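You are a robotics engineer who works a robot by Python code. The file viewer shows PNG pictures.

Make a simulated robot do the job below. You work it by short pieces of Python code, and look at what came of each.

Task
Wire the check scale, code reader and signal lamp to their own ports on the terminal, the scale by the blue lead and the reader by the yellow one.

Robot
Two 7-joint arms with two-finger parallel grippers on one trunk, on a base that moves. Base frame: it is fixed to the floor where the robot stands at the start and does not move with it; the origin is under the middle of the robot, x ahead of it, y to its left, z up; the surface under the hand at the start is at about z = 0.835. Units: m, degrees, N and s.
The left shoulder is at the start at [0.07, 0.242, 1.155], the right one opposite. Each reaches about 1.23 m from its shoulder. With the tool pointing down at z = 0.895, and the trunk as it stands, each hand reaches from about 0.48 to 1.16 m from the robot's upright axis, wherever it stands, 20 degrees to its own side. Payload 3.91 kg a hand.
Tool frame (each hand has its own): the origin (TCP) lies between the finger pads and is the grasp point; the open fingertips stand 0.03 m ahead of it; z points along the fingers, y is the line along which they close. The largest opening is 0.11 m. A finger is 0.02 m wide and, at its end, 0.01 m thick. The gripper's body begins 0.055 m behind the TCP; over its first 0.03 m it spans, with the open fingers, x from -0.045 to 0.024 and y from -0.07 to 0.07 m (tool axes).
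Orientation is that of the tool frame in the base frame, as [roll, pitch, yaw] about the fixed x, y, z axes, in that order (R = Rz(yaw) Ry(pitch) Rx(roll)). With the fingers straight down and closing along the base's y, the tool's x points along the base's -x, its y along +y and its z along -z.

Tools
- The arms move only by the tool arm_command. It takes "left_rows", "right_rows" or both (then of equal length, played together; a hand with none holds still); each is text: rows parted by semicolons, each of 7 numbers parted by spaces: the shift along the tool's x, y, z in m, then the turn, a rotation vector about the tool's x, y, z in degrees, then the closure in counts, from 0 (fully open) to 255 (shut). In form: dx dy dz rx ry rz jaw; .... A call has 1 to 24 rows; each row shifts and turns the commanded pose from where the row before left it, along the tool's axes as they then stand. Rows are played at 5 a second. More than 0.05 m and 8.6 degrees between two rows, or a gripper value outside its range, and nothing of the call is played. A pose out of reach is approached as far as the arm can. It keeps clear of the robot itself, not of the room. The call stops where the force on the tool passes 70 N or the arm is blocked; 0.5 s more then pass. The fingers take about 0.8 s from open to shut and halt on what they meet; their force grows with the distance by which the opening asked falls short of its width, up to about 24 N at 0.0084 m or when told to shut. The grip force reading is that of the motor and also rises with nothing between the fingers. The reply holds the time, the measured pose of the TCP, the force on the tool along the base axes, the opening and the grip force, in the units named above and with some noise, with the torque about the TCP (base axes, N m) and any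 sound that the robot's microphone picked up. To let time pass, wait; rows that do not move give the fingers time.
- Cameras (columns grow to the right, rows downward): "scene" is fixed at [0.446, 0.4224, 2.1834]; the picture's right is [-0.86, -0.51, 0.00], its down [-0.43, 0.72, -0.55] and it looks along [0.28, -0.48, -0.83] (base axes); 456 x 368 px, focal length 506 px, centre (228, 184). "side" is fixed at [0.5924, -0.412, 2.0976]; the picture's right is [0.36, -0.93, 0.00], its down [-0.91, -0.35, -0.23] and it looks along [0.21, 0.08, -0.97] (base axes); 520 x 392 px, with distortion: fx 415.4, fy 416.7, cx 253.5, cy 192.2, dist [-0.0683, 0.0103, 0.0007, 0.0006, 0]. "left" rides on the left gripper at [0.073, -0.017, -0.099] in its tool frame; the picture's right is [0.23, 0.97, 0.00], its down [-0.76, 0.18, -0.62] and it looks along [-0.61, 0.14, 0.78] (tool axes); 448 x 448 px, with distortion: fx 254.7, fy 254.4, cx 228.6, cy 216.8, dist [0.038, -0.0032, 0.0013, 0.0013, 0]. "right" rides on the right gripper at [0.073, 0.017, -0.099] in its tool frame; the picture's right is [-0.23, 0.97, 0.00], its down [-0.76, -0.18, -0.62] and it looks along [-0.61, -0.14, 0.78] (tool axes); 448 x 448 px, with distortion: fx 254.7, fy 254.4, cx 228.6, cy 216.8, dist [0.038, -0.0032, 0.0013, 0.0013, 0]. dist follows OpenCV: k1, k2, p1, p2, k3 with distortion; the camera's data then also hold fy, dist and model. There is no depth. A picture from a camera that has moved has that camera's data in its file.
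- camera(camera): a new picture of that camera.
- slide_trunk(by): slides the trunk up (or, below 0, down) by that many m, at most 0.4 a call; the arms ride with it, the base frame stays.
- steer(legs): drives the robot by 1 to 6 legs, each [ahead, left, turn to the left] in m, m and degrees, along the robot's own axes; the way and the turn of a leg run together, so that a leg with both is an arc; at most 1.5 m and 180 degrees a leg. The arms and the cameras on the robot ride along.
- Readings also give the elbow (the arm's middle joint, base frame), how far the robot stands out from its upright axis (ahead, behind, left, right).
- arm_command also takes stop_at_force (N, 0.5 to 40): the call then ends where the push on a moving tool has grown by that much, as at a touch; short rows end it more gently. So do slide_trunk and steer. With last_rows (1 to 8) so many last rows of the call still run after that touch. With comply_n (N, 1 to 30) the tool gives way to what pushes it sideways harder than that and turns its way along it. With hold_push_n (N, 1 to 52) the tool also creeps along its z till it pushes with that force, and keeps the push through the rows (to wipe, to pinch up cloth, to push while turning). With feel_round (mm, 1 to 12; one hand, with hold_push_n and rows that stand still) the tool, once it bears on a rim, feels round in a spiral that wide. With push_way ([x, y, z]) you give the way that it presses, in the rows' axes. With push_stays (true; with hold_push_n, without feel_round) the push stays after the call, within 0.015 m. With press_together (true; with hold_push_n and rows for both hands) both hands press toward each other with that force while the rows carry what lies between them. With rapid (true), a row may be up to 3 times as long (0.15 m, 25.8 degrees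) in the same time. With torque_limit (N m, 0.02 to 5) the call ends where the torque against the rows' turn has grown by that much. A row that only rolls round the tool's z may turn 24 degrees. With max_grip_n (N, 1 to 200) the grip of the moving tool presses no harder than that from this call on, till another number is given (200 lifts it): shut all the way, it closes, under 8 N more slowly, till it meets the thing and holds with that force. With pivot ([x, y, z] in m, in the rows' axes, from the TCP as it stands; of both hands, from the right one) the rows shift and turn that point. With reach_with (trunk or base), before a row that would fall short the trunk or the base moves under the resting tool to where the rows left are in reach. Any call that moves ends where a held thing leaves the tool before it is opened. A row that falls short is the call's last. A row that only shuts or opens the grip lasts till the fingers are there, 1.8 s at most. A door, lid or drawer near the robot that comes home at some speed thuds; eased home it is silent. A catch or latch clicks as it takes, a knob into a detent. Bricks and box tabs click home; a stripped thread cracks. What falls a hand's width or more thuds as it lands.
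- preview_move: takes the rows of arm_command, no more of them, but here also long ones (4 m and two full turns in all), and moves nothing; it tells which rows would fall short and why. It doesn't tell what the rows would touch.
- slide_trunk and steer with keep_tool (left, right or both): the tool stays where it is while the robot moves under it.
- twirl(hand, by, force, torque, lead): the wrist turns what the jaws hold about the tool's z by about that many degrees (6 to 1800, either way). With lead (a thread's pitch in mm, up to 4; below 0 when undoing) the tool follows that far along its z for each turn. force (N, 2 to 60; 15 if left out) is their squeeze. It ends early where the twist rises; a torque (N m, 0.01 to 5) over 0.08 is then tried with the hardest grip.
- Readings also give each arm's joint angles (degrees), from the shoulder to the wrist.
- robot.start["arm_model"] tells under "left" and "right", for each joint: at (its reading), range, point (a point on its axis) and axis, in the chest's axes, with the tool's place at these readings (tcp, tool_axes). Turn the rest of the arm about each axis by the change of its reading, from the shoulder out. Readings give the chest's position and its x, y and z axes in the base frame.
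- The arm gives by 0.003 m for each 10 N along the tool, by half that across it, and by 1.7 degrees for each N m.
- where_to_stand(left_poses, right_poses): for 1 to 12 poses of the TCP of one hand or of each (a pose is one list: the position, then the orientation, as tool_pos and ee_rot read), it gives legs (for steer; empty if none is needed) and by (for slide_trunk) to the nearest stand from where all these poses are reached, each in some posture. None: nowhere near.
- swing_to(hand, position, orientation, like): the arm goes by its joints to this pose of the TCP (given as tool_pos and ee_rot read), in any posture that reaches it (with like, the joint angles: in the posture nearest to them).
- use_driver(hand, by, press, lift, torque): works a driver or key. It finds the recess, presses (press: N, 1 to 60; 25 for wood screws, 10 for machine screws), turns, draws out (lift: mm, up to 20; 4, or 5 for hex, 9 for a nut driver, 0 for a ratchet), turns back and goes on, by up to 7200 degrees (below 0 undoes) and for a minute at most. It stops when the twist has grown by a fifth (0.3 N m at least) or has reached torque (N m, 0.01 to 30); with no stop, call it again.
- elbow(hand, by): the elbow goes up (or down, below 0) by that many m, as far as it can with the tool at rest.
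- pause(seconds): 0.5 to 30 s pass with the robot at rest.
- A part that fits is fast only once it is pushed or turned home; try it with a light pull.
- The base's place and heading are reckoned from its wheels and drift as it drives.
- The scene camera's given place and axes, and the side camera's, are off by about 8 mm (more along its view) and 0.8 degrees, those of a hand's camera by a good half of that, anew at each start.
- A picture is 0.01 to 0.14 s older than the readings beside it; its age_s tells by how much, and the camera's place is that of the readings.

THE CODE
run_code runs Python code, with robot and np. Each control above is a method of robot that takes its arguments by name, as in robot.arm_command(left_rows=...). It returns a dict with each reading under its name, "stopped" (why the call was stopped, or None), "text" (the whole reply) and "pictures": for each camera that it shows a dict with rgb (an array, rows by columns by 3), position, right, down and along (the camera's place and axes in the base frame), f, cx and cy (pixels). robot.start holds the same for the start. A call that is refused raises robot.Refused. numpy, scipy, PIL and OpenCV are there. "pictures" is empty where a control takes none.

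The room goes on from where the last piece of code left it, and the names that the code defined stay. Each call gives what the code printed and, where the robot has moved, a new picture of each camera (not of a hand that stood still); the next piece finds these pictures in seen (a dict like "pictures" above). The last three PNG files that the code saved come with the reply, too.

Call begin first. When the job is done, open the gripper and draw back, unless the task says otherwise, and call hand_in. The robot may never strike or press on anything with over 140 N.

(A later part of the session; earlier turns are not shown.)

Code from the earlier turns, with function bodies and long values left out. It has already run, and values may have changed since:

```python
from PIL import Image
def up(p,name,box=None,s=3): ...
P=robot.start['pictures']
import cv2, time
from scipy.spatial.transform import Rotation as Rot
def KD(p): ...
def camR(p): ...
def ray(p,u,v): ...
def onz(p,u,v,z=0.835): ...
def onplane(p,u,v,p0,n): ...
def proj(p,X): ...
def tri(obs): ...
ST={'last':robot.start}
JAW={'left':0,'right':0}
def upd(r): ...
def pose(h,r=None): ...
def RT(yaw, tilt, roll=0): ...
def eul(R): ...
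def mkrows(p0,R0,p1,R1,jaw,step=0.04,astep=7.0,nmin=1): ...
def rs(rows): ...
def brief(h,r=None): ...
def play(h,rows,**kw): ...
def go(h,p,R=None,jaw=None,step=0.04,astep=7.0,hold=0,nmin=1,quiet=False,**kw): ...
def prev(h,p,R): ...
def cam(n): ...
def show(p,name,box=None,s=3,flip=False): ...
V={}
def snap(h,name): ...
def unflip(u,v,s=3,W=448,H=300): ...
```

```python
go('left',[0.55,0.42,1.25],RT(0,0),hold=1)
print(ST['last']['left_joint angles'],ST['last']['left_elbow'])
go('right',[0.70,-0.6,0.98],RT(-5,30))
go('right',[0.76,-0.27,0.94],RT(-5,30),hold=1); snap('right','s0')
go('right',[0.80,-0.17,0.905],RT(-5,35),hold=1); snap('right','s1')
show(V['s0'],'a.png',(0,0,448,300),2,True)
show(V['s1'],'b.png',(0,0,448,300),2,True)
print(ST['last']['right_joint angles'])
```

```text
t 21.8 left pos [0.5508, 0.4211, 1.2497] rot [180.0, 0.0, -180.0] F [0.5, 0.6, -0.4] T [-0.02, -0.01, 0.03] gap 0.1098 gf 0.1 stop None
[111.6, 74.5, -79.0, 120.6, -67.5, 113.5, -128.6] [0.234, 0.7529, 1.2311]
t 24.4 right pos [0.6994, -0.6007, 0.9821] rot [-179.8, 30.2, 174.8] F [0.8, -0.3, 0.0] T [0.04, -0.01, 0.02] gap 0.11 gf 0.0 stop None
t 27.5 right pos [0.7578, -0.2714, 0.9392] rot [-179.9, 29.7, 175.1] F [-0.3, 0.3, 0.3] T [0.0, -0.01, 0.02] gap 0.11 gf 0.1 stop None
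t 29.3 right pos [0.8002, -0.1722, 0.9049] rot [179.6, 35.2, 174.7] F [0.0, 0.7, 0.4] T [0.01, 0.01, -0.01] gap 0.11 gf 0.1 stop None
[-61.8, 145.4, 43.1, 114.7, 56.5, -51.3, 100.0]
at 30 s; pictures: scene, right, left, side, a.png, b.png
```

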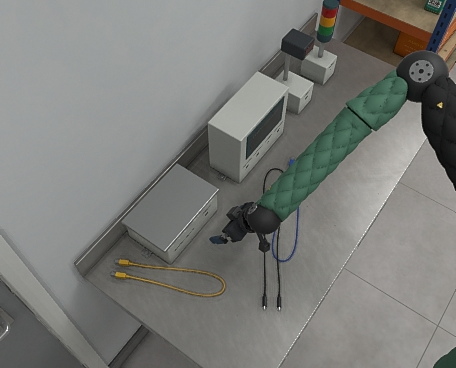

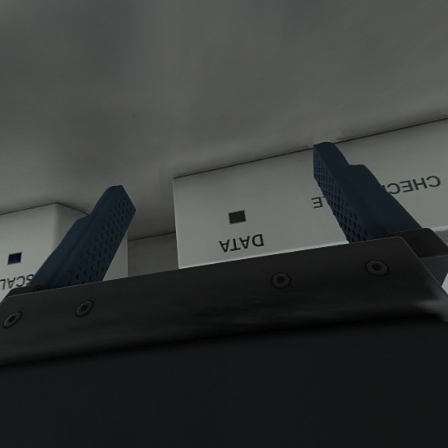

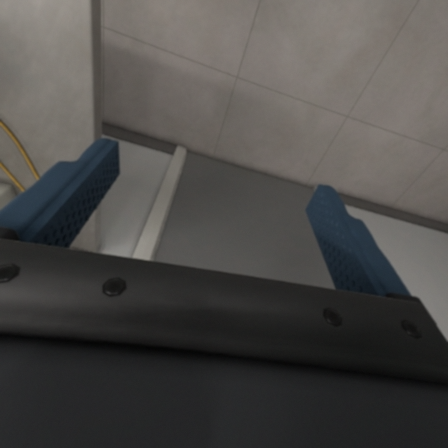

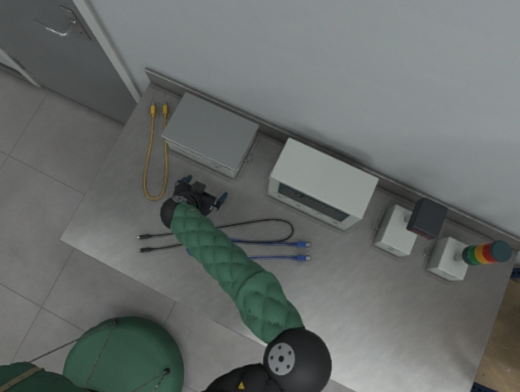

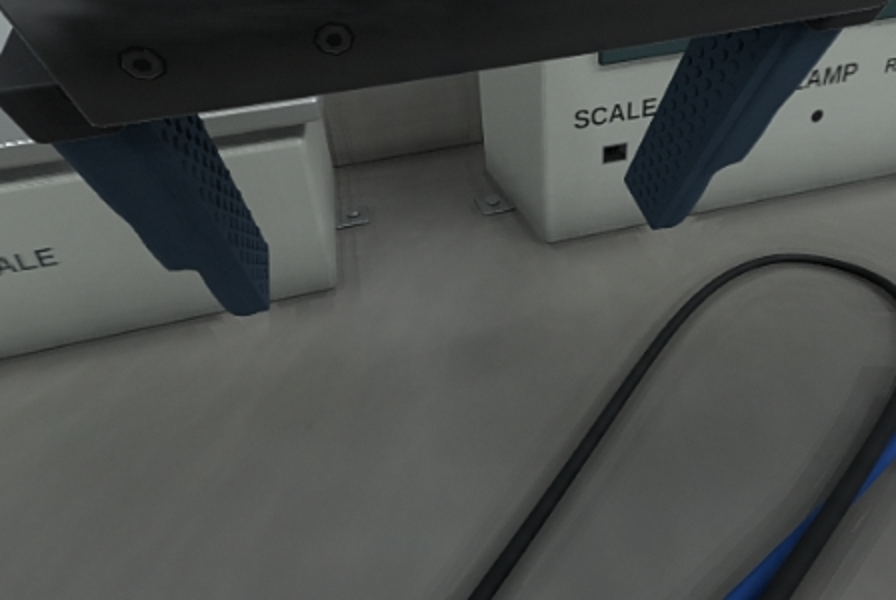

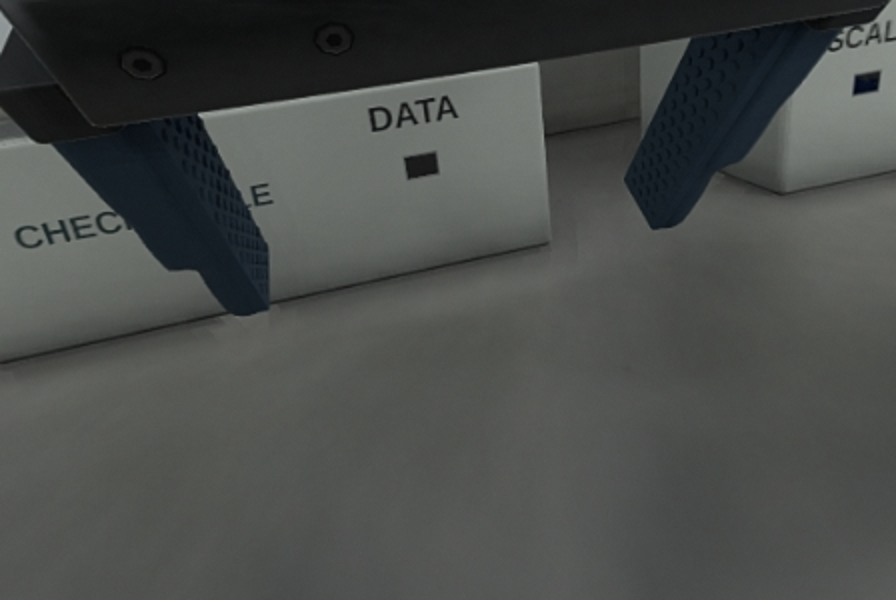

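```python
go('right',[0.795,-0.235,0.905],RT(10,35),hold=1); snap('right','s2')
go('right',[0.78,-0.215,0.94],RT(-15,22),hold=1); snap('right','s3')
print(ST['last']['right_joint angles'])
def blob(p,uv,rad=14):
    g=p['rgb'].astype(float).mean(2)
    u0,v0=int(round(uv[0])),int(round(uv[1]))
    if u0<rad+2 or v0<rad+2 or u0>445-rad or v0>445-rad: return None
    sub=g[v0-rad:v0+rad+1,u0-rad:u0+rad+1]
    bg=np.percentile(sub,75); 
    if bg<70: return None
    m=(sub<0.6*bg).astype(np.uint8)
    n,lab,st,ce=cv2.connectedComponentsWithStats(m)
    best=None
    for i in range(1,n):
        x,y,w,h,a=st[i]
        if x==0 or y==0 or x+w>=2*rad+1 or y+h>=2*rad+1 or a<8 or a<0.55*w*h: continue
        d=np.hypot(*(ce[i]-rad))
        if best is None or d<best[0]: best=(d,i)
    if best is None or best[0]>9: return None
    mk=cv2.dilate((lab==best[1]).astype(np.uint8),np.ones((3,3),np.uint8),iterations=2)>0
    w=np.clip((0.9*bg-sub)/(0.5*bg),0,1)*mk
    yy,xx=np.mgrid[:2*rad+1,:2*rad+1]
    return np.array([u0-rad+(w*xx).sum()/w.sum(),v0-rad+(w*yy).sum()/w.sum()]),w.sum()
PT={'tS':[0.8606,-0.396,0.885],'tN':[0.8564,-0.4559,0.8847],'tL':[0.8522,-0.5154,0.8839],'tR':[0.8481,-0.5747,0.8831],'rD':[0.8345,-0.7557,0.8819],
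    'lI':onplane(V['r3'],248.5,221,[0.8345,-0.7557,0.88],[1,-0.075,0]),'sD':onplane(V['s1'],237,217,[0.884,-0.23,0.88],[1,-0.075,0])}
print(PT)
OBS=[]
for vn,p in V.items():
    for k,X in PT.items():
        if np.dot(np.array(X)-p['position'],p['along'])<0.05: continue
        uv=proj(p,X); b=blob(p,uv,16)
        if b is not None:
            OBS.append((vn,k,b[0])); print(vn,k,uv.round(1),b[0].round(2),round(b[1]))
```

```text
t 31.0 right pos [0.7952, -0.2336, 0.9024] rot [-179.9, 35.1, -170.0] F [-0.3, -0.5, 0.1] T [-0.02, 0.01, -0.01] gap 0.11 gf 0.0 stop None
t 32.8 right pos [0.7796, -0.2132, 0.9404] rot [-180.0, 22.3, 165.1] F [0.3, -0.1, 0.1] T [0.02, 0.01, 0.0] gap 0.11 gf 0.1 stop None
[-54.5, 144.3, 39.7, 113.5, 81.1, -52.4, 90.5]
{'tS': [0.8606, -0.396, 0.885], 'tN': [0.8564, -0.4559, 0.8847], 'tL': [0.8522, -0.5154, 0.8839], 'tR': [0.8481, -0.5747, 0.8831], 'rD': [0.8345, -0.7557, 0.8819], 'lI': array([ 0.8219, -0.9233,  0.8831]), 'sD': array([ 0.8873, -0.1862,  0.8802])}
t1 tN [271.7 198.9] [272.46 198.9 ] 100
t1 tL [217.5 208.8] [218.34 208.74] 28
t1 tR [167.1 217.9] [167.37 218.05] 84
t1 rD [ 27.  243.8] [ 27.6  243.62] 72
t2 tS [265.  204.1] [265.19 203.  ] 168
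t2 tN [195.6 217.2] [197.3  215.48] 151
t2 tL [132.1 228.7] [133.85 227.05] 42
t3 tS [413.6 144.9] [414.05 141.82] 341
t3 tL [251.2 206.1] [250.48 203.79] 41
t3 tR [198.3 225.9] [196.16 224.37] 99
t4 tN [308.7 209.8] [308.73 210.9 ] 133
t4 tL [243.9 214.5] [246.07 215.73] 45
t4 tR [173.4 219.6] [177.1 221.1] 180
t5 tL [316.4 209.8] [317.2  208.72] 62
t5 tR [241.2 222.2] [242.93 221.28] 181
r0 rD [160.4 231.7] [162.04 230.4 ] 124
r1 rD [236.7 222.6] [240.11 222.53] 181
r2 lI [147.6 225.7] [147.09 225.44] 41
r3 lI [248.5 221. ] [248.47 220.65] 52
s0 tS [138.1 224.6] [140.11 222.88] 101
s0 tL [ 37.  243.5] [ 38.92 241.48] 26
s1 sD [237. 217.] [236.69 216.73] 181
s2 sD [282.9 213.1] [284.21 214.32] 164
s3 tL [ 33.8 269.6] [ 34.98 269.53] 21
s3 sD [305.  194.6] [304.59 194.29] 152
at 33 s; pictures: scene, right, side
```

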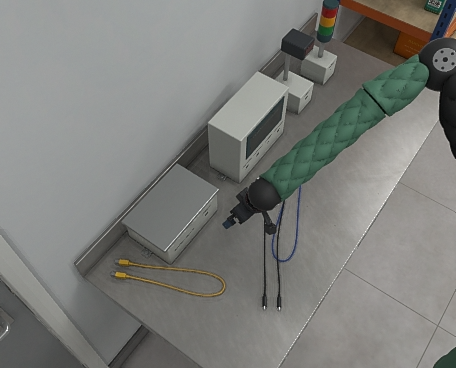

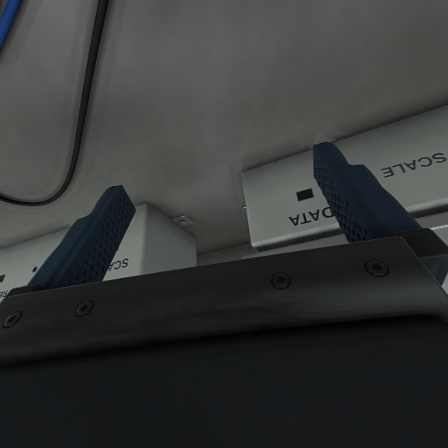

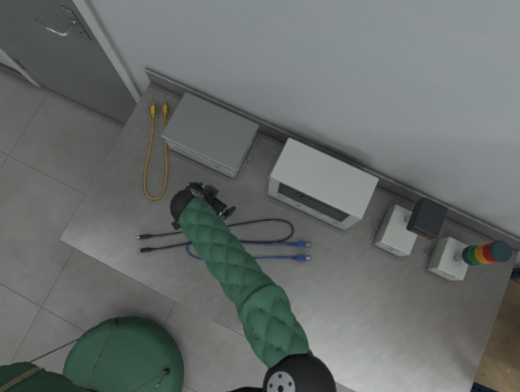

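```python
from scipy.optimize import least_squares
ms=[];mr=[]
for vn,p in V.items():
    t=p['tR'].T@(p['position']-p['tp']); Rm=p['tR'].T@camR(p); ms.append(t); mr.append(Rm)
ms=np.array(ms); MR0=Rot.from_matrix(np.array(mr)).mean().as_matrix(); MT0=ms.mean(0)
print(MT0,ms.std(0),MR0,np.degrees((Rot.from_matrix(np.array(mr))*Rot.from_matrix(MR0).inv()).as_rotvec()).std(0))
def corr(p,c):
    q=dict(p); R=camR(p); R2=R@Rot.from_rotvec(c[3:6]).as_matrix()
    q['position']=p['position']+R@c[:3]; q['right'],q['down'],q['along']=R2.T; return q
def bundle(OBS,PT,views,prior=(0.003,0.005),c0=np.zeros(6)):
    keys=sorted(set(o[1] for o in OBS)); vns=sorted(set(o[0] for o in OBS))
    x0=np.concatenate([c0]+[np.array(PT[k],float) for k in keys]+[np.zeros(6*len(vns))])
    nk=6+3*len(keys)
    def f(x):
        res=[]
        cv={vn:corr(corr(views[vn],x[:6]),x[nk+6*i:nk+6*i+6]) for i,vn in enumerate(vns)}
        for vn,k,uv in OBS:
            i=keys.index(k); res+=list((proj(cv[vn],x[6+3*i:9+3*i])-uv)/0.25)
        res+=list(x[:3]/prior[0])+list(x[3:6]/prior[1])
        e=x[nk:].reshape(-1,6); res+=list((e[:,:3]/0.0002).ravel())+list((e[:,3:]/0.001).ravel())
        return np.array(res)
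    s=least_squares(f,x0,x_scale=1e-3,loss='soft_l1',f_scale=2)
    C=np.linalg.inv(s.jac.T@s.jac); sd=np.sqrt(np.diag(C))
    print('cam',s.x[:3]*1000,np.degrees(s.x[3:6]),'sd',sd[:3]*1000,np.degrees(sd[3:6]))
    out={}
    for i,k in enumerate(keys):
        out[k]=s.x[6+3*i:9+3*i]; print(k,out[k],sd[6+3*i:9+3*i]*1000)
    r=f(s.x); print('rms px',np.sqrt((r[:2*len(OBS)]**2).mean())*0.25,'cost',(r**2).sum(),'dof',len(r)-len(x0))
    return s.x[:6],out
CC,PTS=bundle(OBS,PT,V)
```

```text
[ 0.0741  0.017  -0.0992] [0.001  0.0013 0.0008] [[-0.2278 -0.7609 -0.6075]
 [ 0.9737 -0.1779 -0.1424]
 [ 0.0003 -0.624   0.7815]] [0.0559 0.0639 0.0513]
cam [ 8.5099 -3.0904 -2.4631] [ 0.2537 -0.164  -0.1414] sd [1.4424 2.8042 1.1849] [0.1939 0.1634 0.0872]
lI [ 0.8193 -0.9141  0.8813] [1.3881 1.6551 2.7605]
rD [ 0.831  -0.7436  0.8807] [1.1083 1.6024 2.7343]
sD [ 0.8841 -0.1771  0.8789] [0.9922 1.624  2.7493]
tL [ 0.8518 -0.5056  0.881 ] [0.7803 1.5907 2.7634]
tN [ 0.8572 -0.4461  0.881 ] [0.7619 1.678  2.7488]
tR [ 0.8449 -0.5641  0.8817] [0.9813 1.4984 2.7614]
tS [ 0.8615 -0.3865  0.8815] [1.1035 1.5571 2.7621]
rms px 0.1546709268017579 cost 59.15117181304079 dof 29
at 33 s; pictures: none, as the robot has not moved
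```

```python
for (vn,p),m in zip(V.items(),ms): print(vn,(m*1000).round(1),p['age_s'])
for i in range(4):
    r=robot.pause(seconds=0.5); p=cam('right'); print(r['right_tool_pos'],r['right_ee_rot'],p['position'],p['along'],r['chest position'],r['chest axes'][2])
print(robot.camera(camera='right')['text'])
p=V['s3']
im=Image.fromarray(p['rgb']).crop((70,120,380,260)).resize((310*4,140*4),Image.BICUBIC)
from PIL import ImageDraw
d=ImageDraw.Draw(im)
for c,col in [(np.zeros(6),'red'),(CC,'yellow')]:
    q=corr(p,c)
    Rt=camR(p)@MR0.T; tp=p['position']-Rt@np.array([0.073,0.017,-0.099])
    for sx in(-1,1):
        for sy in(-1,1):
            uv=proj(q,tp+Rt@np.array([0.01*sx,0.055*sy,0.03])); x,y=(uv[0]+.5-70)*4,(uv[1]+.5-120)*4
            d.ellipse((x-3,y-3,x+3,y+3),fill=col)
im.save('a.png')
```

```text
t1 [  74.2   17.2 -100.7] 0.093
t2 [ 73.9  15.5 -98.3] 0.072
t3 [ 76.   14.9 -99.5] 0.086
t4 [ 72.4  18.8 -99.2] 0.079
t5 [ 73.7  18.5 -98.6] 0.092
r0 [ 74.5  17.3 -98.9] 0.07
r1 [ 73.2  18.6 -98.9] 0.082
r2 [ 74.6  17.9 -99.4] 0.078
r3 [ 73.8  17.1 -99.6] 0.075
s0 [ 74.5  15.  -98.7] 0.068
s1 [ 76.3  18.  -98. ] 0.081
s2 [ 73.4  16.6 -98.8] 0.077
s3 [  73.2   16.2 -100.5] 0.089
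[0.7798, -0.2134, 0.9402] [-180.0, 22.3, 165.2] [ 0.6816 -0.1709  1.0053] [ 0.7931 -0.3571 -0.4933] [0.009, 0.002, 1.1539] [0.0081, 0.0018, 1.0]
[0.7797, -0.2134, 0.9402] [-180.0, 22.3, 165.2] [ 0.6816 -0.1708  1.0054] [ 0.7931 -0.3571 -0.4933] [0.009, 0.002, 1.1539] [0.0081, 0.0018, 1.0]
[0.7798, -0.2134, 0.9402] [-180.0, 22.3, 165.2] [ 0.6816 -0.1708  1.0054] [ 0.7932 -0.3571 -0.4933] [0.0089, 0.002, 1.1539] [0.0081, 0.0018, 1.0]
[0.7798, -0.2134, 0.9402] [-180.0, 22.3, 165.2] [ 0.6816 -0.1708  1.0054] [ 0.7931 -0.3572 -0.4933] [0.009, 0.002, 1.1539] [0.0081, 0.0018, 1.0]
taken
at 35 s; pictures: scene, side, a.png
```

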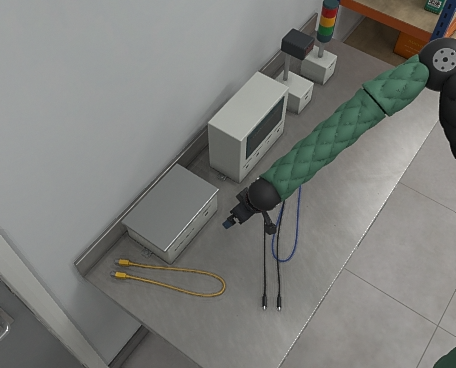

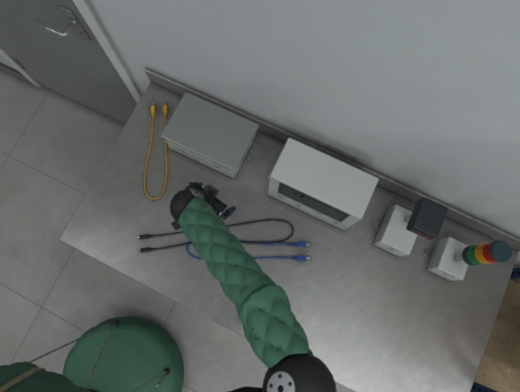

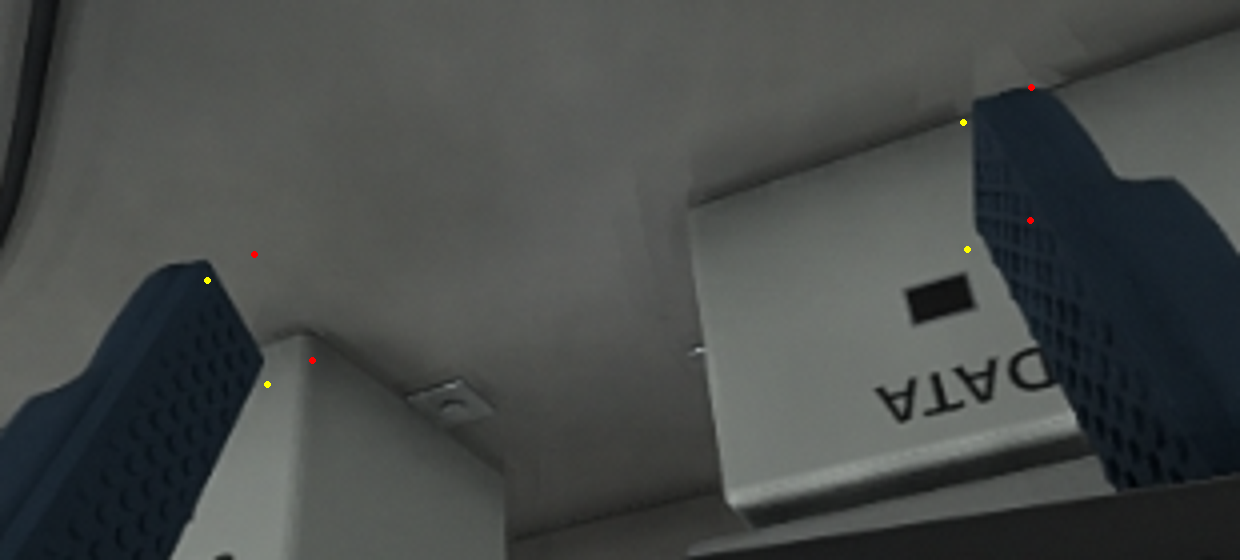

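```python
MTn=np.array([0.073,0.017,-0.099])
def fromtool(p):
    q=dict(p); q['position']=p['tp']+p['tR']@MT0; q['right'],q['down'],q['along']=(p['tR']@MR0).T; return q
V2={k:fromtool(p) for k,p in V.items()}
c2,pts2=bundle(OBS,PT,V2,prior=(0.005,0.006))
c1,pts1=bundle(OBS,PT,V,prior=(0.005,0.006))
# fingertips in tool frame
pt=dict(V['s3']); pt['position']=MT0; pt['right'],pt['down'],pt['along']=MR0.T
FT=[(207/4+70-.5,260/4+120-.5),(264/4+70-.5,359/4+120-.5),(973/4+70-.5,99/4+120-.5),(976/4+70-.5,229/4+120-.5)]
for c in (c1,c2):
    q=corr(pt,c); print(q['position'])
    for uv in FT: print(onplane(q,*uv,[0,0,0.03],[0,0,1]))
```

```text
cam [ 4.7999  5.2707 -2.4325] [-0.1072 -0.0155 -0.0794] sd [1.3583 3.6936 1.3609] [0.1994 0.1724 0.0846]
lI [ 0.8207 -0.919   0.8896] [1.3846 1.7383 3.5515]
rD [ 0.8371 -0.7513  0.8878] [1.095  1.6976 3.5213]
sD [ 0.8818 -0.1818  0.8899] [0.975  1.7264 3.5595]
tL [ 0.856  -0.511   0.8891] [0.7258 1.6883 3.5526]
tN [ 0.8616 -0.4512  0.889 ] [0.7467 1.779  3.5219]
tR [ 0.8502 -0.5705  0.8892] [0.9527 1.5999 3.5564]
tS [ 0.866  -0.391   0.8893] [1.0509 1.6824 3.5414]
rms px 0.13109234058055924 cost 36.94399470860388 dof 29
cam [ 9.3869 -5.0993 -1.9237] [ 0.2476 -0.1589 -0.1506] sd [1.4775 3.7459 1.4049] [0.2087 0.1762 0.0896]
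lI [ 0.8194 -0.913   0.8794] [1.3951 1.8318 3.5908]
rD [ 0.831  -0.7424  0.8789] [1.1231 1.7849 3.5704]
sD [ 0.8842 -0.1759  0.877 ] [0.9915 1.8247 3.5704]
tL [ 0.8519 -0.5044  0.8791] [0.7953 1.7737 3.6064]
tN [ 0.8572 -0.4449  0.8791] [0.7662 1.8723 3.5644]
tR [ 0.8451 -0.563   0.8798] [0.9981 1.6849 3.614 ]
tS [ 0.8617 -0.3854  0.8795] [1.1121 1.7531 3.5991]
rms px 0.15362915791346496 cost 51.85138982977269 dof 29
[ 0.077   0.0274 -0.0975]
[ 0.0161 -0.0512  0.03  ]
[-0.0022 -0.0512  0.03  ]
[0.0158 0.0572 0.03  ]
[-0.0037  0.0571  0.03  ]
[ 0.0705  0.0211 -0.1043]
[ 0.0052 -0.0616  0.03  ]
[-0.0142 -0.0618  0.03  ]
[0.0049 0.0528 0.03  ]
[-0.0159  0.0528  0.03  ]
at 35 s; pictures: none, as the robot has not moved
```

```python
r=upd(robot.arm_command(right_rows='0 0 0 0 0 0 210; 0 0 0 0 0 0 210')); JAW['right']=210
pf=snap('right','f210'); brief('right'); gap210=ST['last']['right_finger_gap']
show(pf,'a.png',(150,130,310,270),7)
r=upd(robot.arm_command(right_rows='0 0 0 0 0 0 255; 0 0 0 0 0 0 255')); JAW['right']=255
pf2=snap('right','f255'); brief('right')
show(pf2,'b.png',(150,130,310,270),7)
```

```text
t 37.0 right pos [0.7801, -0.2146, 0.9402] rot [-179.7, 22.2, 165.3] F [1.2, -0.4, 0.4] T [-0.01, -0.01, 0.02] gap 0.0196 gf 0.1 stop None
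t 38.3 right pos [0.7803, -0.2142, 0.9399] rot [-179.6, 22.1, 165.3] F [0.5, -0.9, 0.4] T [0.02, 0.03, 0.01] gap 0.0 gf 18.8 stop None
at 38 s; pictures: scene, right, side, a.png, b.png
```

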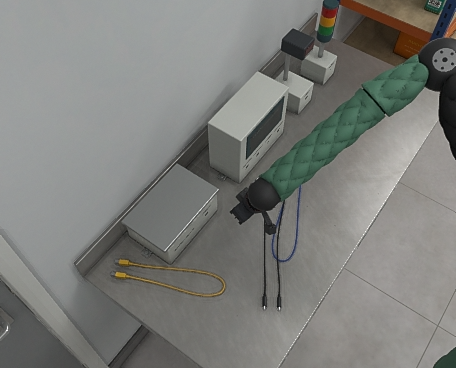

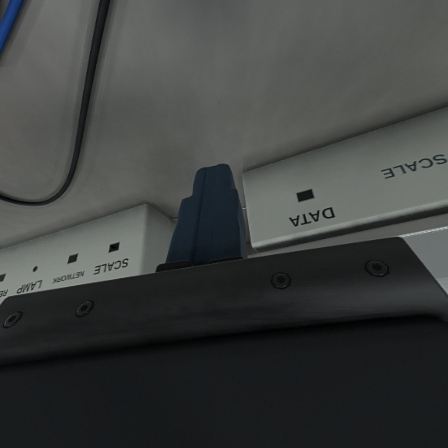

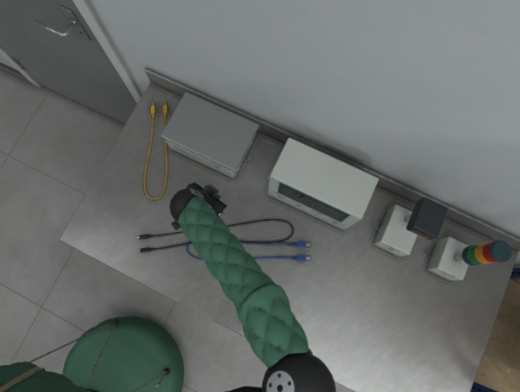

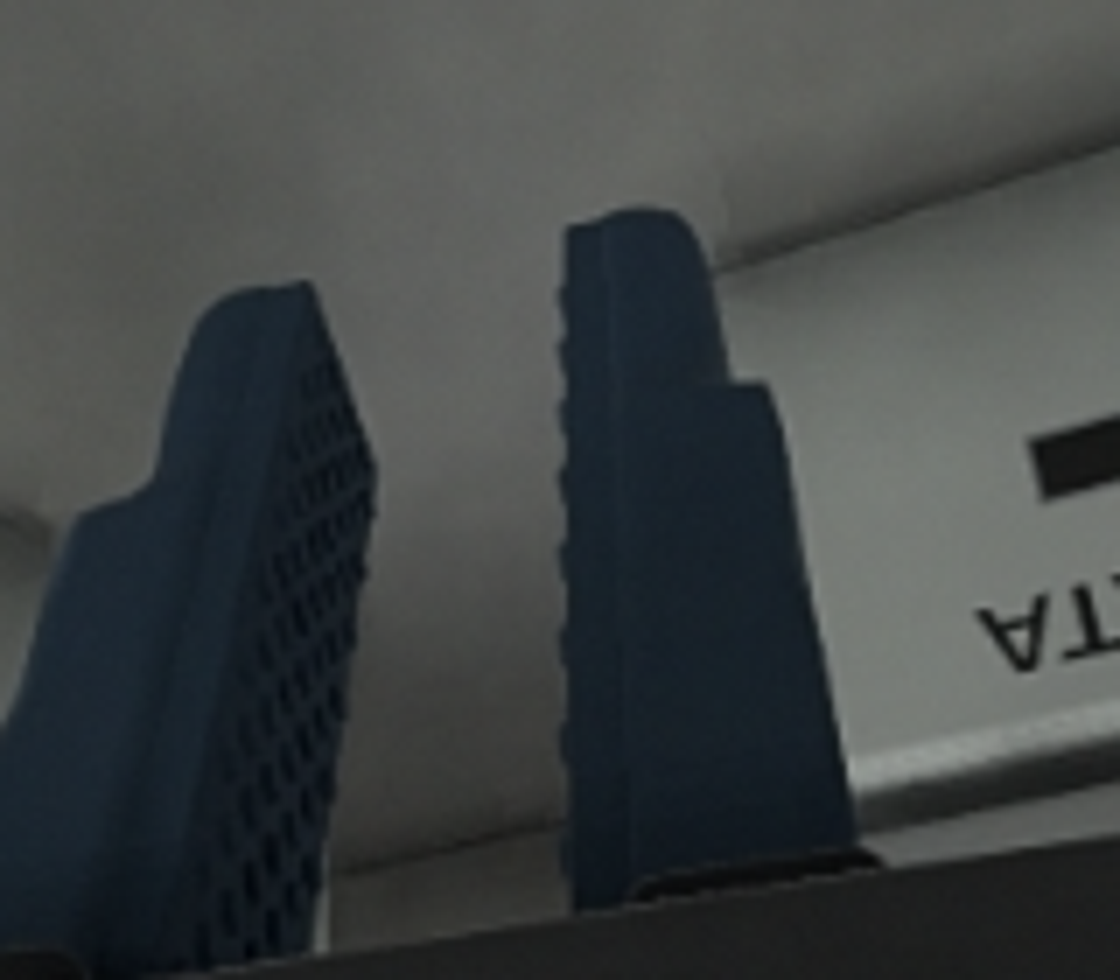

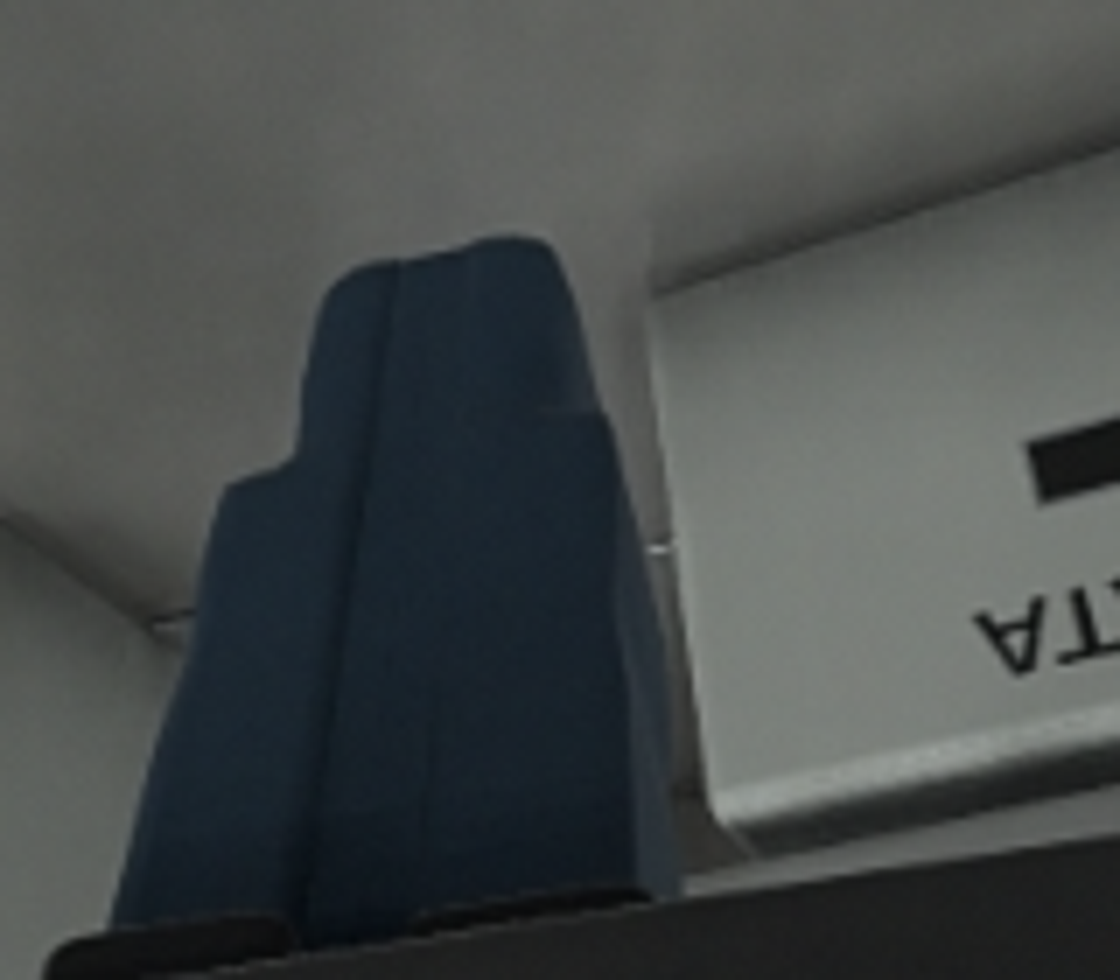

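```python
def px7(x,y): return (150+x/7-.5,130+y/7-.5)
FOBS=[(FT[0],(1,-0.055)),(FT[1],(-1,-0.055)),(FT[2],(1,0.055)),(FT[3],(-1,0.055)),
      (px7(310,280),(1,-0.0098)),(px7(378,470),(-1,-0.0098)),(px7(566,227),(1,0.0098))]
def bundle2(OBS,PT,views,MT,MR,prior=(0.005,0.006),sp=0.0003):
    keys=sorted(set(o[1] for o in OBS)); vns=sorted(set(o[0] for o in OBS))
    x0=np.concatenate([np.zeros(6)]+[np.array(PT[k],float) for k in keys]+[np.zeros(6*len(vns))]+[[0.01,0.03]])
    nk=6+3*len(keys)
    pt=dict(V['s3']); pt['position']=MT; pt['right'],pt['down'],pt['along']=MR.T
    def f(x):
        res=[]
        cv={vn:corr(corr(views[vn],x[:6]),x[nk+6*i:nk+6*i+6]) for i,vn in enumerate(vns)}
        for vn,k,uv in OBS:
            i=keys.index(k); res+=list((proj(cv[vn],x[6+3*i:9+3*i])-uv)/0.25)
        q=corr(pt,x[:6])
        for uv,(sx,y) in FOBS: res+=list((proj(q,[sx*x[-2],y,x[-1]])-np.array(uv))/0.6)
        res+=[(x[-2]-0.01)/0.001,(x[-1]-0.03)/0.001]
        res+=list(x[:3]/prior[0])+list(x[3:6]/prior[1])
        e=x[nk:-2].reshape(-1,6); res+=list((e[:,:3]/sp).ravel())+list((e[:,3:]/0.001).ravel())
        return np.array(res)
    s=least_squares(f,x0,x_scale=1e-3,loss='soft_l1',f_scale=2)
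    C=np.linalg.inv(s.jac.T@s.jac); sd=np.sqrt(np.diag(C))
    print('cam',s.x[:3]*1000,np.degrees(s.x[3:6]),'sd',sd[:3]*1000,np.degrees(sd[3:6]),'finger',s.x[-2:])
    out={}
    for i,k in enumerate(keys):
        out[k]=s.x[6+3*i:9+3*i]; print(k,out[k],sd[6+3*i:9+3*i]*1000)
    r=f(s.x); print('cost',(r**2).sum(),'dof',len(r)-len(x0),'finger res',r[2*len(OBS):2*len(OBS)+14]*0.6)
    q=corr(pt,s.x[:6]); print('mount',q['position'])
    return s.x[:6],out,q
cT,ptsT,qT=bundle2(OBS,PT,V2,MT0,MR0)
cC,ptsC,qC=bundle2(OBS,PT,V,MTn,MR0)
```

```text
cam [ 7.6457  0.1695 -0.319 ] [-0.0946  0.0436 -0.1527] sd [0.4887 0.7768 0.7656] [0.2    0.1624 0.0844] finger [0.0096 0.0294]
lI [ 0.8219 -0.9155  0.8846] [1.4796 0.62   0.9822]
rD [ 0.8384 -0.7478  0.8828] [1.0916 0.5098 0.8567]
sD [ 0.882  -0.1782  0.885 ] [1.0943 0.3309 0.9011]
tL [ 0.8572 -0.5074  0.8839] [0.6543 0.3408 0.8205]
tN [ 0.8622 -0.4475  0.884 ] [0.7062 0.4143 0.8927]
tR [ 0.8518 -0.567   0.884 ] [0.8503 0.3728 0.7908]
tS [ 0.8675 -0.3876  0.8839] [0.7596 0.4608 0.9335]
cost 53.790141771255534 dof 43 finger res [-0.2194  0.1529  0.2742  0.7611 -0.1059 -0.0369 -0.1341 -1.1531  1.0101 -0.1899  0.9329  0.1264 -1.6969  0.2436]
mount [ 0.0724  0.0245 -0.0995]
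cam [ 8.4645  0.8497 -1.5272] [ 0.3316 -0.3083 -0.2207] sd [0.5132 0.8542 0.8473] [0.2145 0.1718 0.0886] finger [0.0096 0.0289]
lI [ 0.821  -0.9156  0.8844] [1.4935 0.6253 1.0417]
rD [ 0.8326 -0.7451  0.8839] [1.1512 0.5062 0.9478]
sD [ 0.8843 -0.1787  0.8824] [1.125  0.3517 0.9293]
tL [ 0.8531 -0.507   0.8842] [0.7386 0.3541 0.9269]
tN [ 0.8587 -0.4477  0.884 ] [0.7556 0.417  0.9913]
tR [ 0.846  -0.5653  0.885 ] [0.92   0.3949 0.8912]
tS [ 0.8634 -0.3883  0.8843] [0.8018 0.4712 1.0349]
cost 73.16991707754646 dof 43 finger res [-0.0014  0.2064  0.4123  0.8268 -0.4052 -0.0843 -0.2371 -1.1267  0.8747 -0.1437  0.8401  0.2033 -1.9291  0.2734]
mount [ 0.0714  0.0253 -0.1007]
at 38 s; pictures: none, as the robot has not moved
```

```python
MT=qT['position'].copy(); MR=camR(qT); PORT=ptsT
def cal(p):
    q=dict(p); q['position']=p['tp']+p['tR']@MT; q['right'],q['down'],q['along']=(p['tR']@MR).T; return q
def look(name=None,h='right',wait=0.5):
    r=upd(robot.pause(seconds=wait))
    p=dict(cam(h)); p['tp'],p['tR']=pose(h,r); p['raw']=dict(p); p=cal(p)
    if name: W[name]=p
    return p
W={k:cal(p) for k,p in V.items()}
# table height from the terminal's lower corners
def uf(u,v,s,Wd=448,H=300): return Wd-u/s-0.5,H-v/s-0.5
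print(tri([(W['t1'],*uf(925,327,3)),(W['t2'],*uf(1206,295,3)),(W['t3'],*uf(559,206,2)),(W['t4'],*uf(640,253,2)),(W['t5'],*uf(506,242,2))]))
# blue plug boot corners
print('b1 front top right',tri([(W['t1'],*uf(822,524,3)),(W['t2'],*uf(1246,512,3)),(W['t4'],*uf(396,385,2)),(W['t5'],*uf(296,425,2))]))
print('b1 front top left',tri([(W['t1'],*uf(793,504,3)),(W['t2'],*uf(1183,485,3)),(W['t4'],*uf(386,364,2)),(W['t5'],*uf(279,399,2))]))
print('b1 back top left',tri([(W['t1'],*uf(725,552,3)),(W['t2'],*uf(1119,550,3)),(W['t4'],*uf(294,390,2)),(W['t5'],*uf(165,458,2))]))
print('b1 back bottom right',tri([(W['t1'],*uf(757,612,3)),(W['t2'],*uf(1181,630,3)),(W['t4'],*uf(309,458,2)),(W['t5'],*uf(188,537,2))]))
JAW['right']=150
prev('right',[0.62,-0.08,0.95],RT(113,30))
```

```text
(array([ 0.8485, -0.6049,  0.8373]), [array([ 0.3, -0.4]), array([-0.2, -0.1]), array([0. , 0.1]), array([0. , 0.3]), array([-0.4,  0.3])])
b1 front top right (array([ 0.7624, -0.5132,  0.8474]), [array([ 0.4, -0.5]), array([-0.1,  1.4]), array([-0.9, -1.7]), array([0.9, 0.9])])
b1 front top left (array([ 0.7723, -0.5088,  0.8477]), [array([ 0.6, -0.1]), array([-0.6,  0.7]), array([-1.2, -0.4]), array([ 1.1, -0.6])])
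b1 back top left (array([ 0.7634, -0.4834,  0.8476]), [array([ 1.3, -0.4]), array([-1.,  2.]), array([-1.9, -0.9]), array([ 2. , -1.5])])
b1 back bottom right (array([ 0.7525, -0.4881,  0.8348]), [array([ 0.9, -0.1]), array([-0.7,  1. ]), array([-0.7, -0. ]), array([ 0.2, -1.4])])
every row is in reach
at 38 s; pictures: scene, side
```

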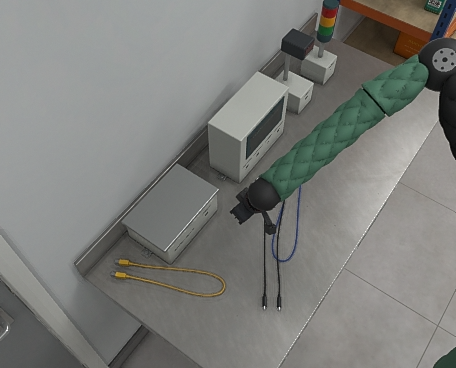

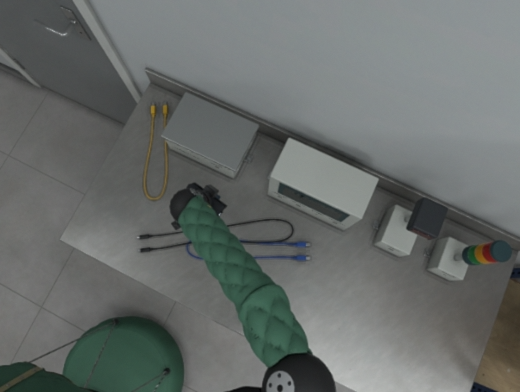

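```python
JAW['right']=130
go('right',[0.72,-0.2,1.0],RT(10,25))
go('right',[0.63,-0.09,0.94],RT(113,30),hold=1)
print(ST['last']['right_joint angles'],ST['last']['right_elbow'])
p=look('k0'); show(p,'a.png',(0,0,448,300),3,True)
```

```text
t 39.6 right pos [0.72, -0.1991, 1.0028] rot [179.7, 25.2, -170.4] F [-0.3, -0.1, 0.7] T [-0.01, 0.01, 0.03] gap 0.0538 gf 0.1 stop None
t 43.2 right pos [0.6285, -0.0929, 0.9385] rot [179.9, 30.2, -66.9] F [0.4, -0.4, -0.5] T [0.04, 0.02, -0.02] gap 0.0538 gf 0.0 stop None
[-63.9, 137.2, 52.3, 119.0, 127.7, -45.9, -62.4] [0.4524, -0.5914, 1.3191]
at 44 s; pictures: scene, right, side, a.png
```

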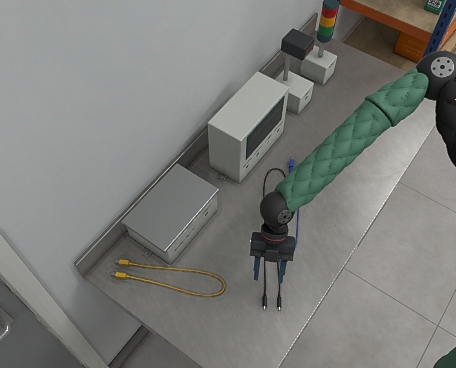

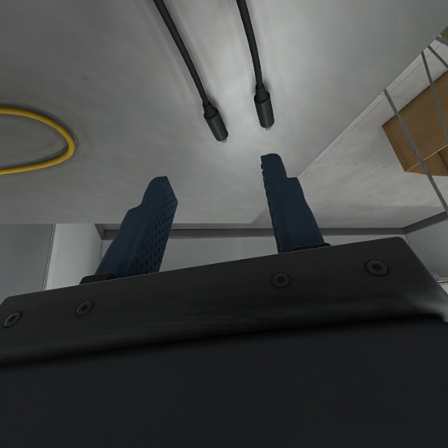

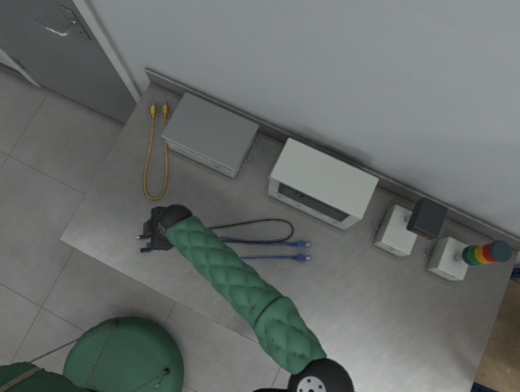

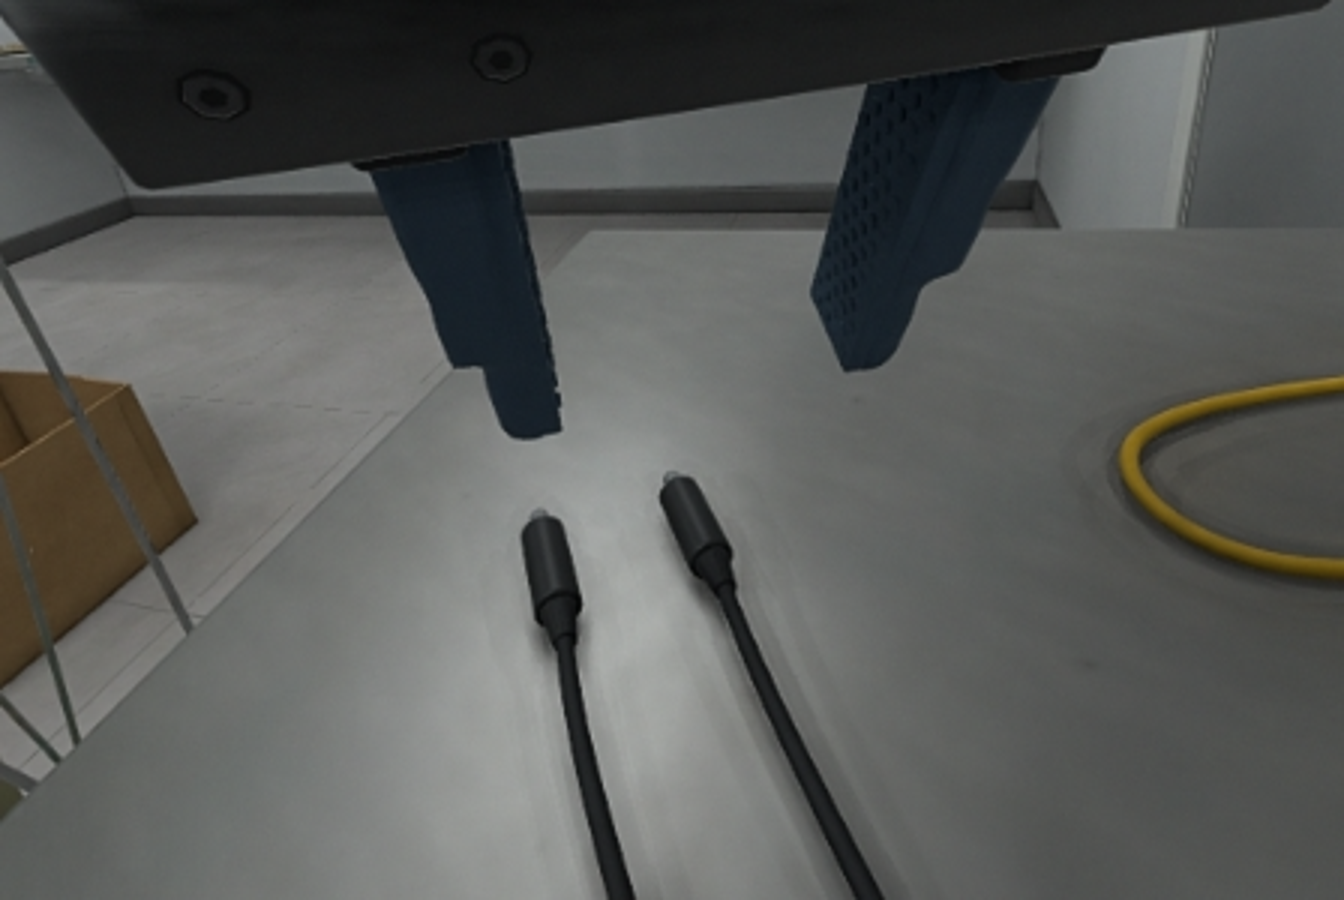

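```python
def ortho(p,c,half=0.06,z=0.841,yaw=0,res=900,name='a.png',marks=(),grid=0.01,gain=1.3):
    # up = heading yaw ; left = yaw+90
    f=np.array([np.cos(np.radians(yaw)),np.sin(np.radians(yaw)),0]); l=np.array([-f[1],f[0],0])
    a=(0.5-(np.arange(res)+.5)/res)*2*half
    A,B=np.meshgrid(a,a,indexing='ij')
    X=np.array([c[0],c[1],z])+A[...,None]*f+B[...,None]*l
    Xc=(X.reshape(-1,3)-p['position'])@camR(p)
    K,D=KD(p); x=Xc[:,0]/Xc[:,2]; y=Xc[:,1]/Xc[:,2]; r2=x*x+y*y
    k=1+D[0]*r2+D[1]*r2*r2
    xd=x*k+2*D[2]*x*y+D[3]*(r2+2*x*x); yd=y*k+D[2]*(r2+2*y*y)+2*D[3]*x*y
    u=K[0,0]*xd+K[0,2]; v=K[1,1]*yd+K[1,2]; bad=(Xc[:,2]<0.01)|(r2>3); u[bad]=-9; v[bad]=-9
    img=cv2.remap(p['rgb'],u.reshape(res,res).astype(np.float32),v.reshape(res,res).astype(np.float32),cv2.INTER_CUBIC)
    im=Image.fromarray(np.clip(img*float(gain),0,255).astype(np.uint8)); d=ImageDraw.Draw(im)
    n=int(half/grid+1e-6)
    for i in range(-n,n+1):
        s=res/2-i*grid/(2*half)*res
        for j in range(-n,n+1):
            t=res/2-j*grid/(2*half)*res
            d.line((s-2,t,s+2,t),fill=(255,255,0)); d.line((s,t-2,s,t+2),fill=(255,255,0))
        d.text((s+2,2),'%d'%round(i*grid*1000),fill=(255,255,0)); d.text((2,s+2),'%d'%round(i*grid*1000),fill=(255,255,0))
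    for m in marks:
        m=np.array(m)[:2]-np.array(c[:2]); s=res/2-np.dot(m,l[:2])/(2*half)*res; t=res/2-np.dot(m,f[:2])/(2*half)*res
        d.ellipse((s-4,t-4,s+4,t+4),outline=(255,0,0))
    im.save(name)
    def back(s,t): return np.array([c[0],c[1],z])+(0.5-t/res)*2*half*f+(0.5-s/res)*2*half*l
    return back
p=W['k0']
for n,uv in [('k1 front',(677,487)),('k1 back',(712,560)),('k1 tip',(671,474)),('k2 front',(542,527)),('k2 back',(558,608))]:
    print(n,onz(p,*uf(*uv,3),0.8405))
bk=ortho(p,[0.60,-0.055],0.05,0.8405,113)
```

```text
k1 front [ 0.6026 -0.0299  0.8405]
k1 back [ 0.6167 -0.0568  0.8405]
k1 tip [ 0.5997 -0.0243  0.8405]
k2 front [ 0.5675 -0.0489  0.8405]
k2 back [ 0.5813 -0.0753  0.8405]
at 44 s; pictures: a.png
```

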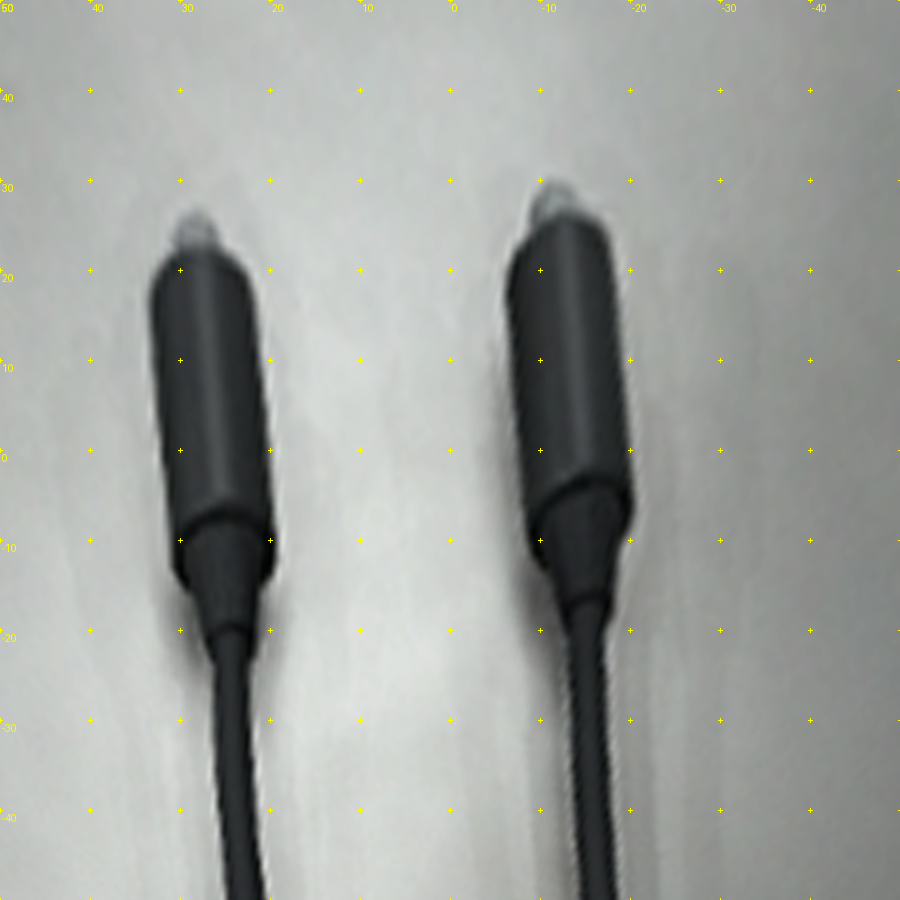

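```python
TZ=0.835
def fv(yaw): return np.array([np.cos(np.radians(yaw)),np.sin(np.radians(yaw)),0])
def lv(yaw): return fv(yaw+90)
def goto(p,R=None,tol=0.0005,n=3,h='right',**kw):
    p=np.array(p,float)
    if R is None: R=pose(h)[1]
    r=go(h,p,R,hold=2,quiet=True,**kw)
    for i in range(n):
        if r['stopped']: break
        p0,R0=pose(h)
        if np.linalg.norm(p0-p)<tol and np.degrees(Rot.from_matrix(R0.T@R).magnitude())<0.35: break
        r=go(h,p,R,hold=2,quiet=True)
    brief(h); return r
def grasp_tcp(front,yaw,tilt=30,back=0.022,clear=0.001):
    t=np.radians(tilt)
    p=np.array([front[0],front[1],0])-fv(yaw)*(back+0.03*np.sin(t)-0.01*np.cos(t))
    p[2]=TZ+clear+0.03*np.cos(t)+0.01*np.sin(t); return p
front=bk(560,282); yaw=117.5; print(front)
G=grasp_tcp(front,yaw)
JAW['right']=185
goto(G+[0,0,0.022],RT(yaw,30))
p=look('k1'); bk=ortho(p,front,0.04,0.8405,yaw,marks=[front]); show(p,'b.png',(100,60,340,270),4,True)
```

```text
[ 0.604  -0.033   0.8405]
t 46.9 right pos [0.6174, -0.0574, 0.8878] rot [179.7, 29.9, -62.8] F [0.2, 0.0, 0.2] T [-0.01, 0.04, 0.01] gap 0.0306 gf 0.0 stop None
at 47 s; pictures: scene, right, side, a.png, b.png
```

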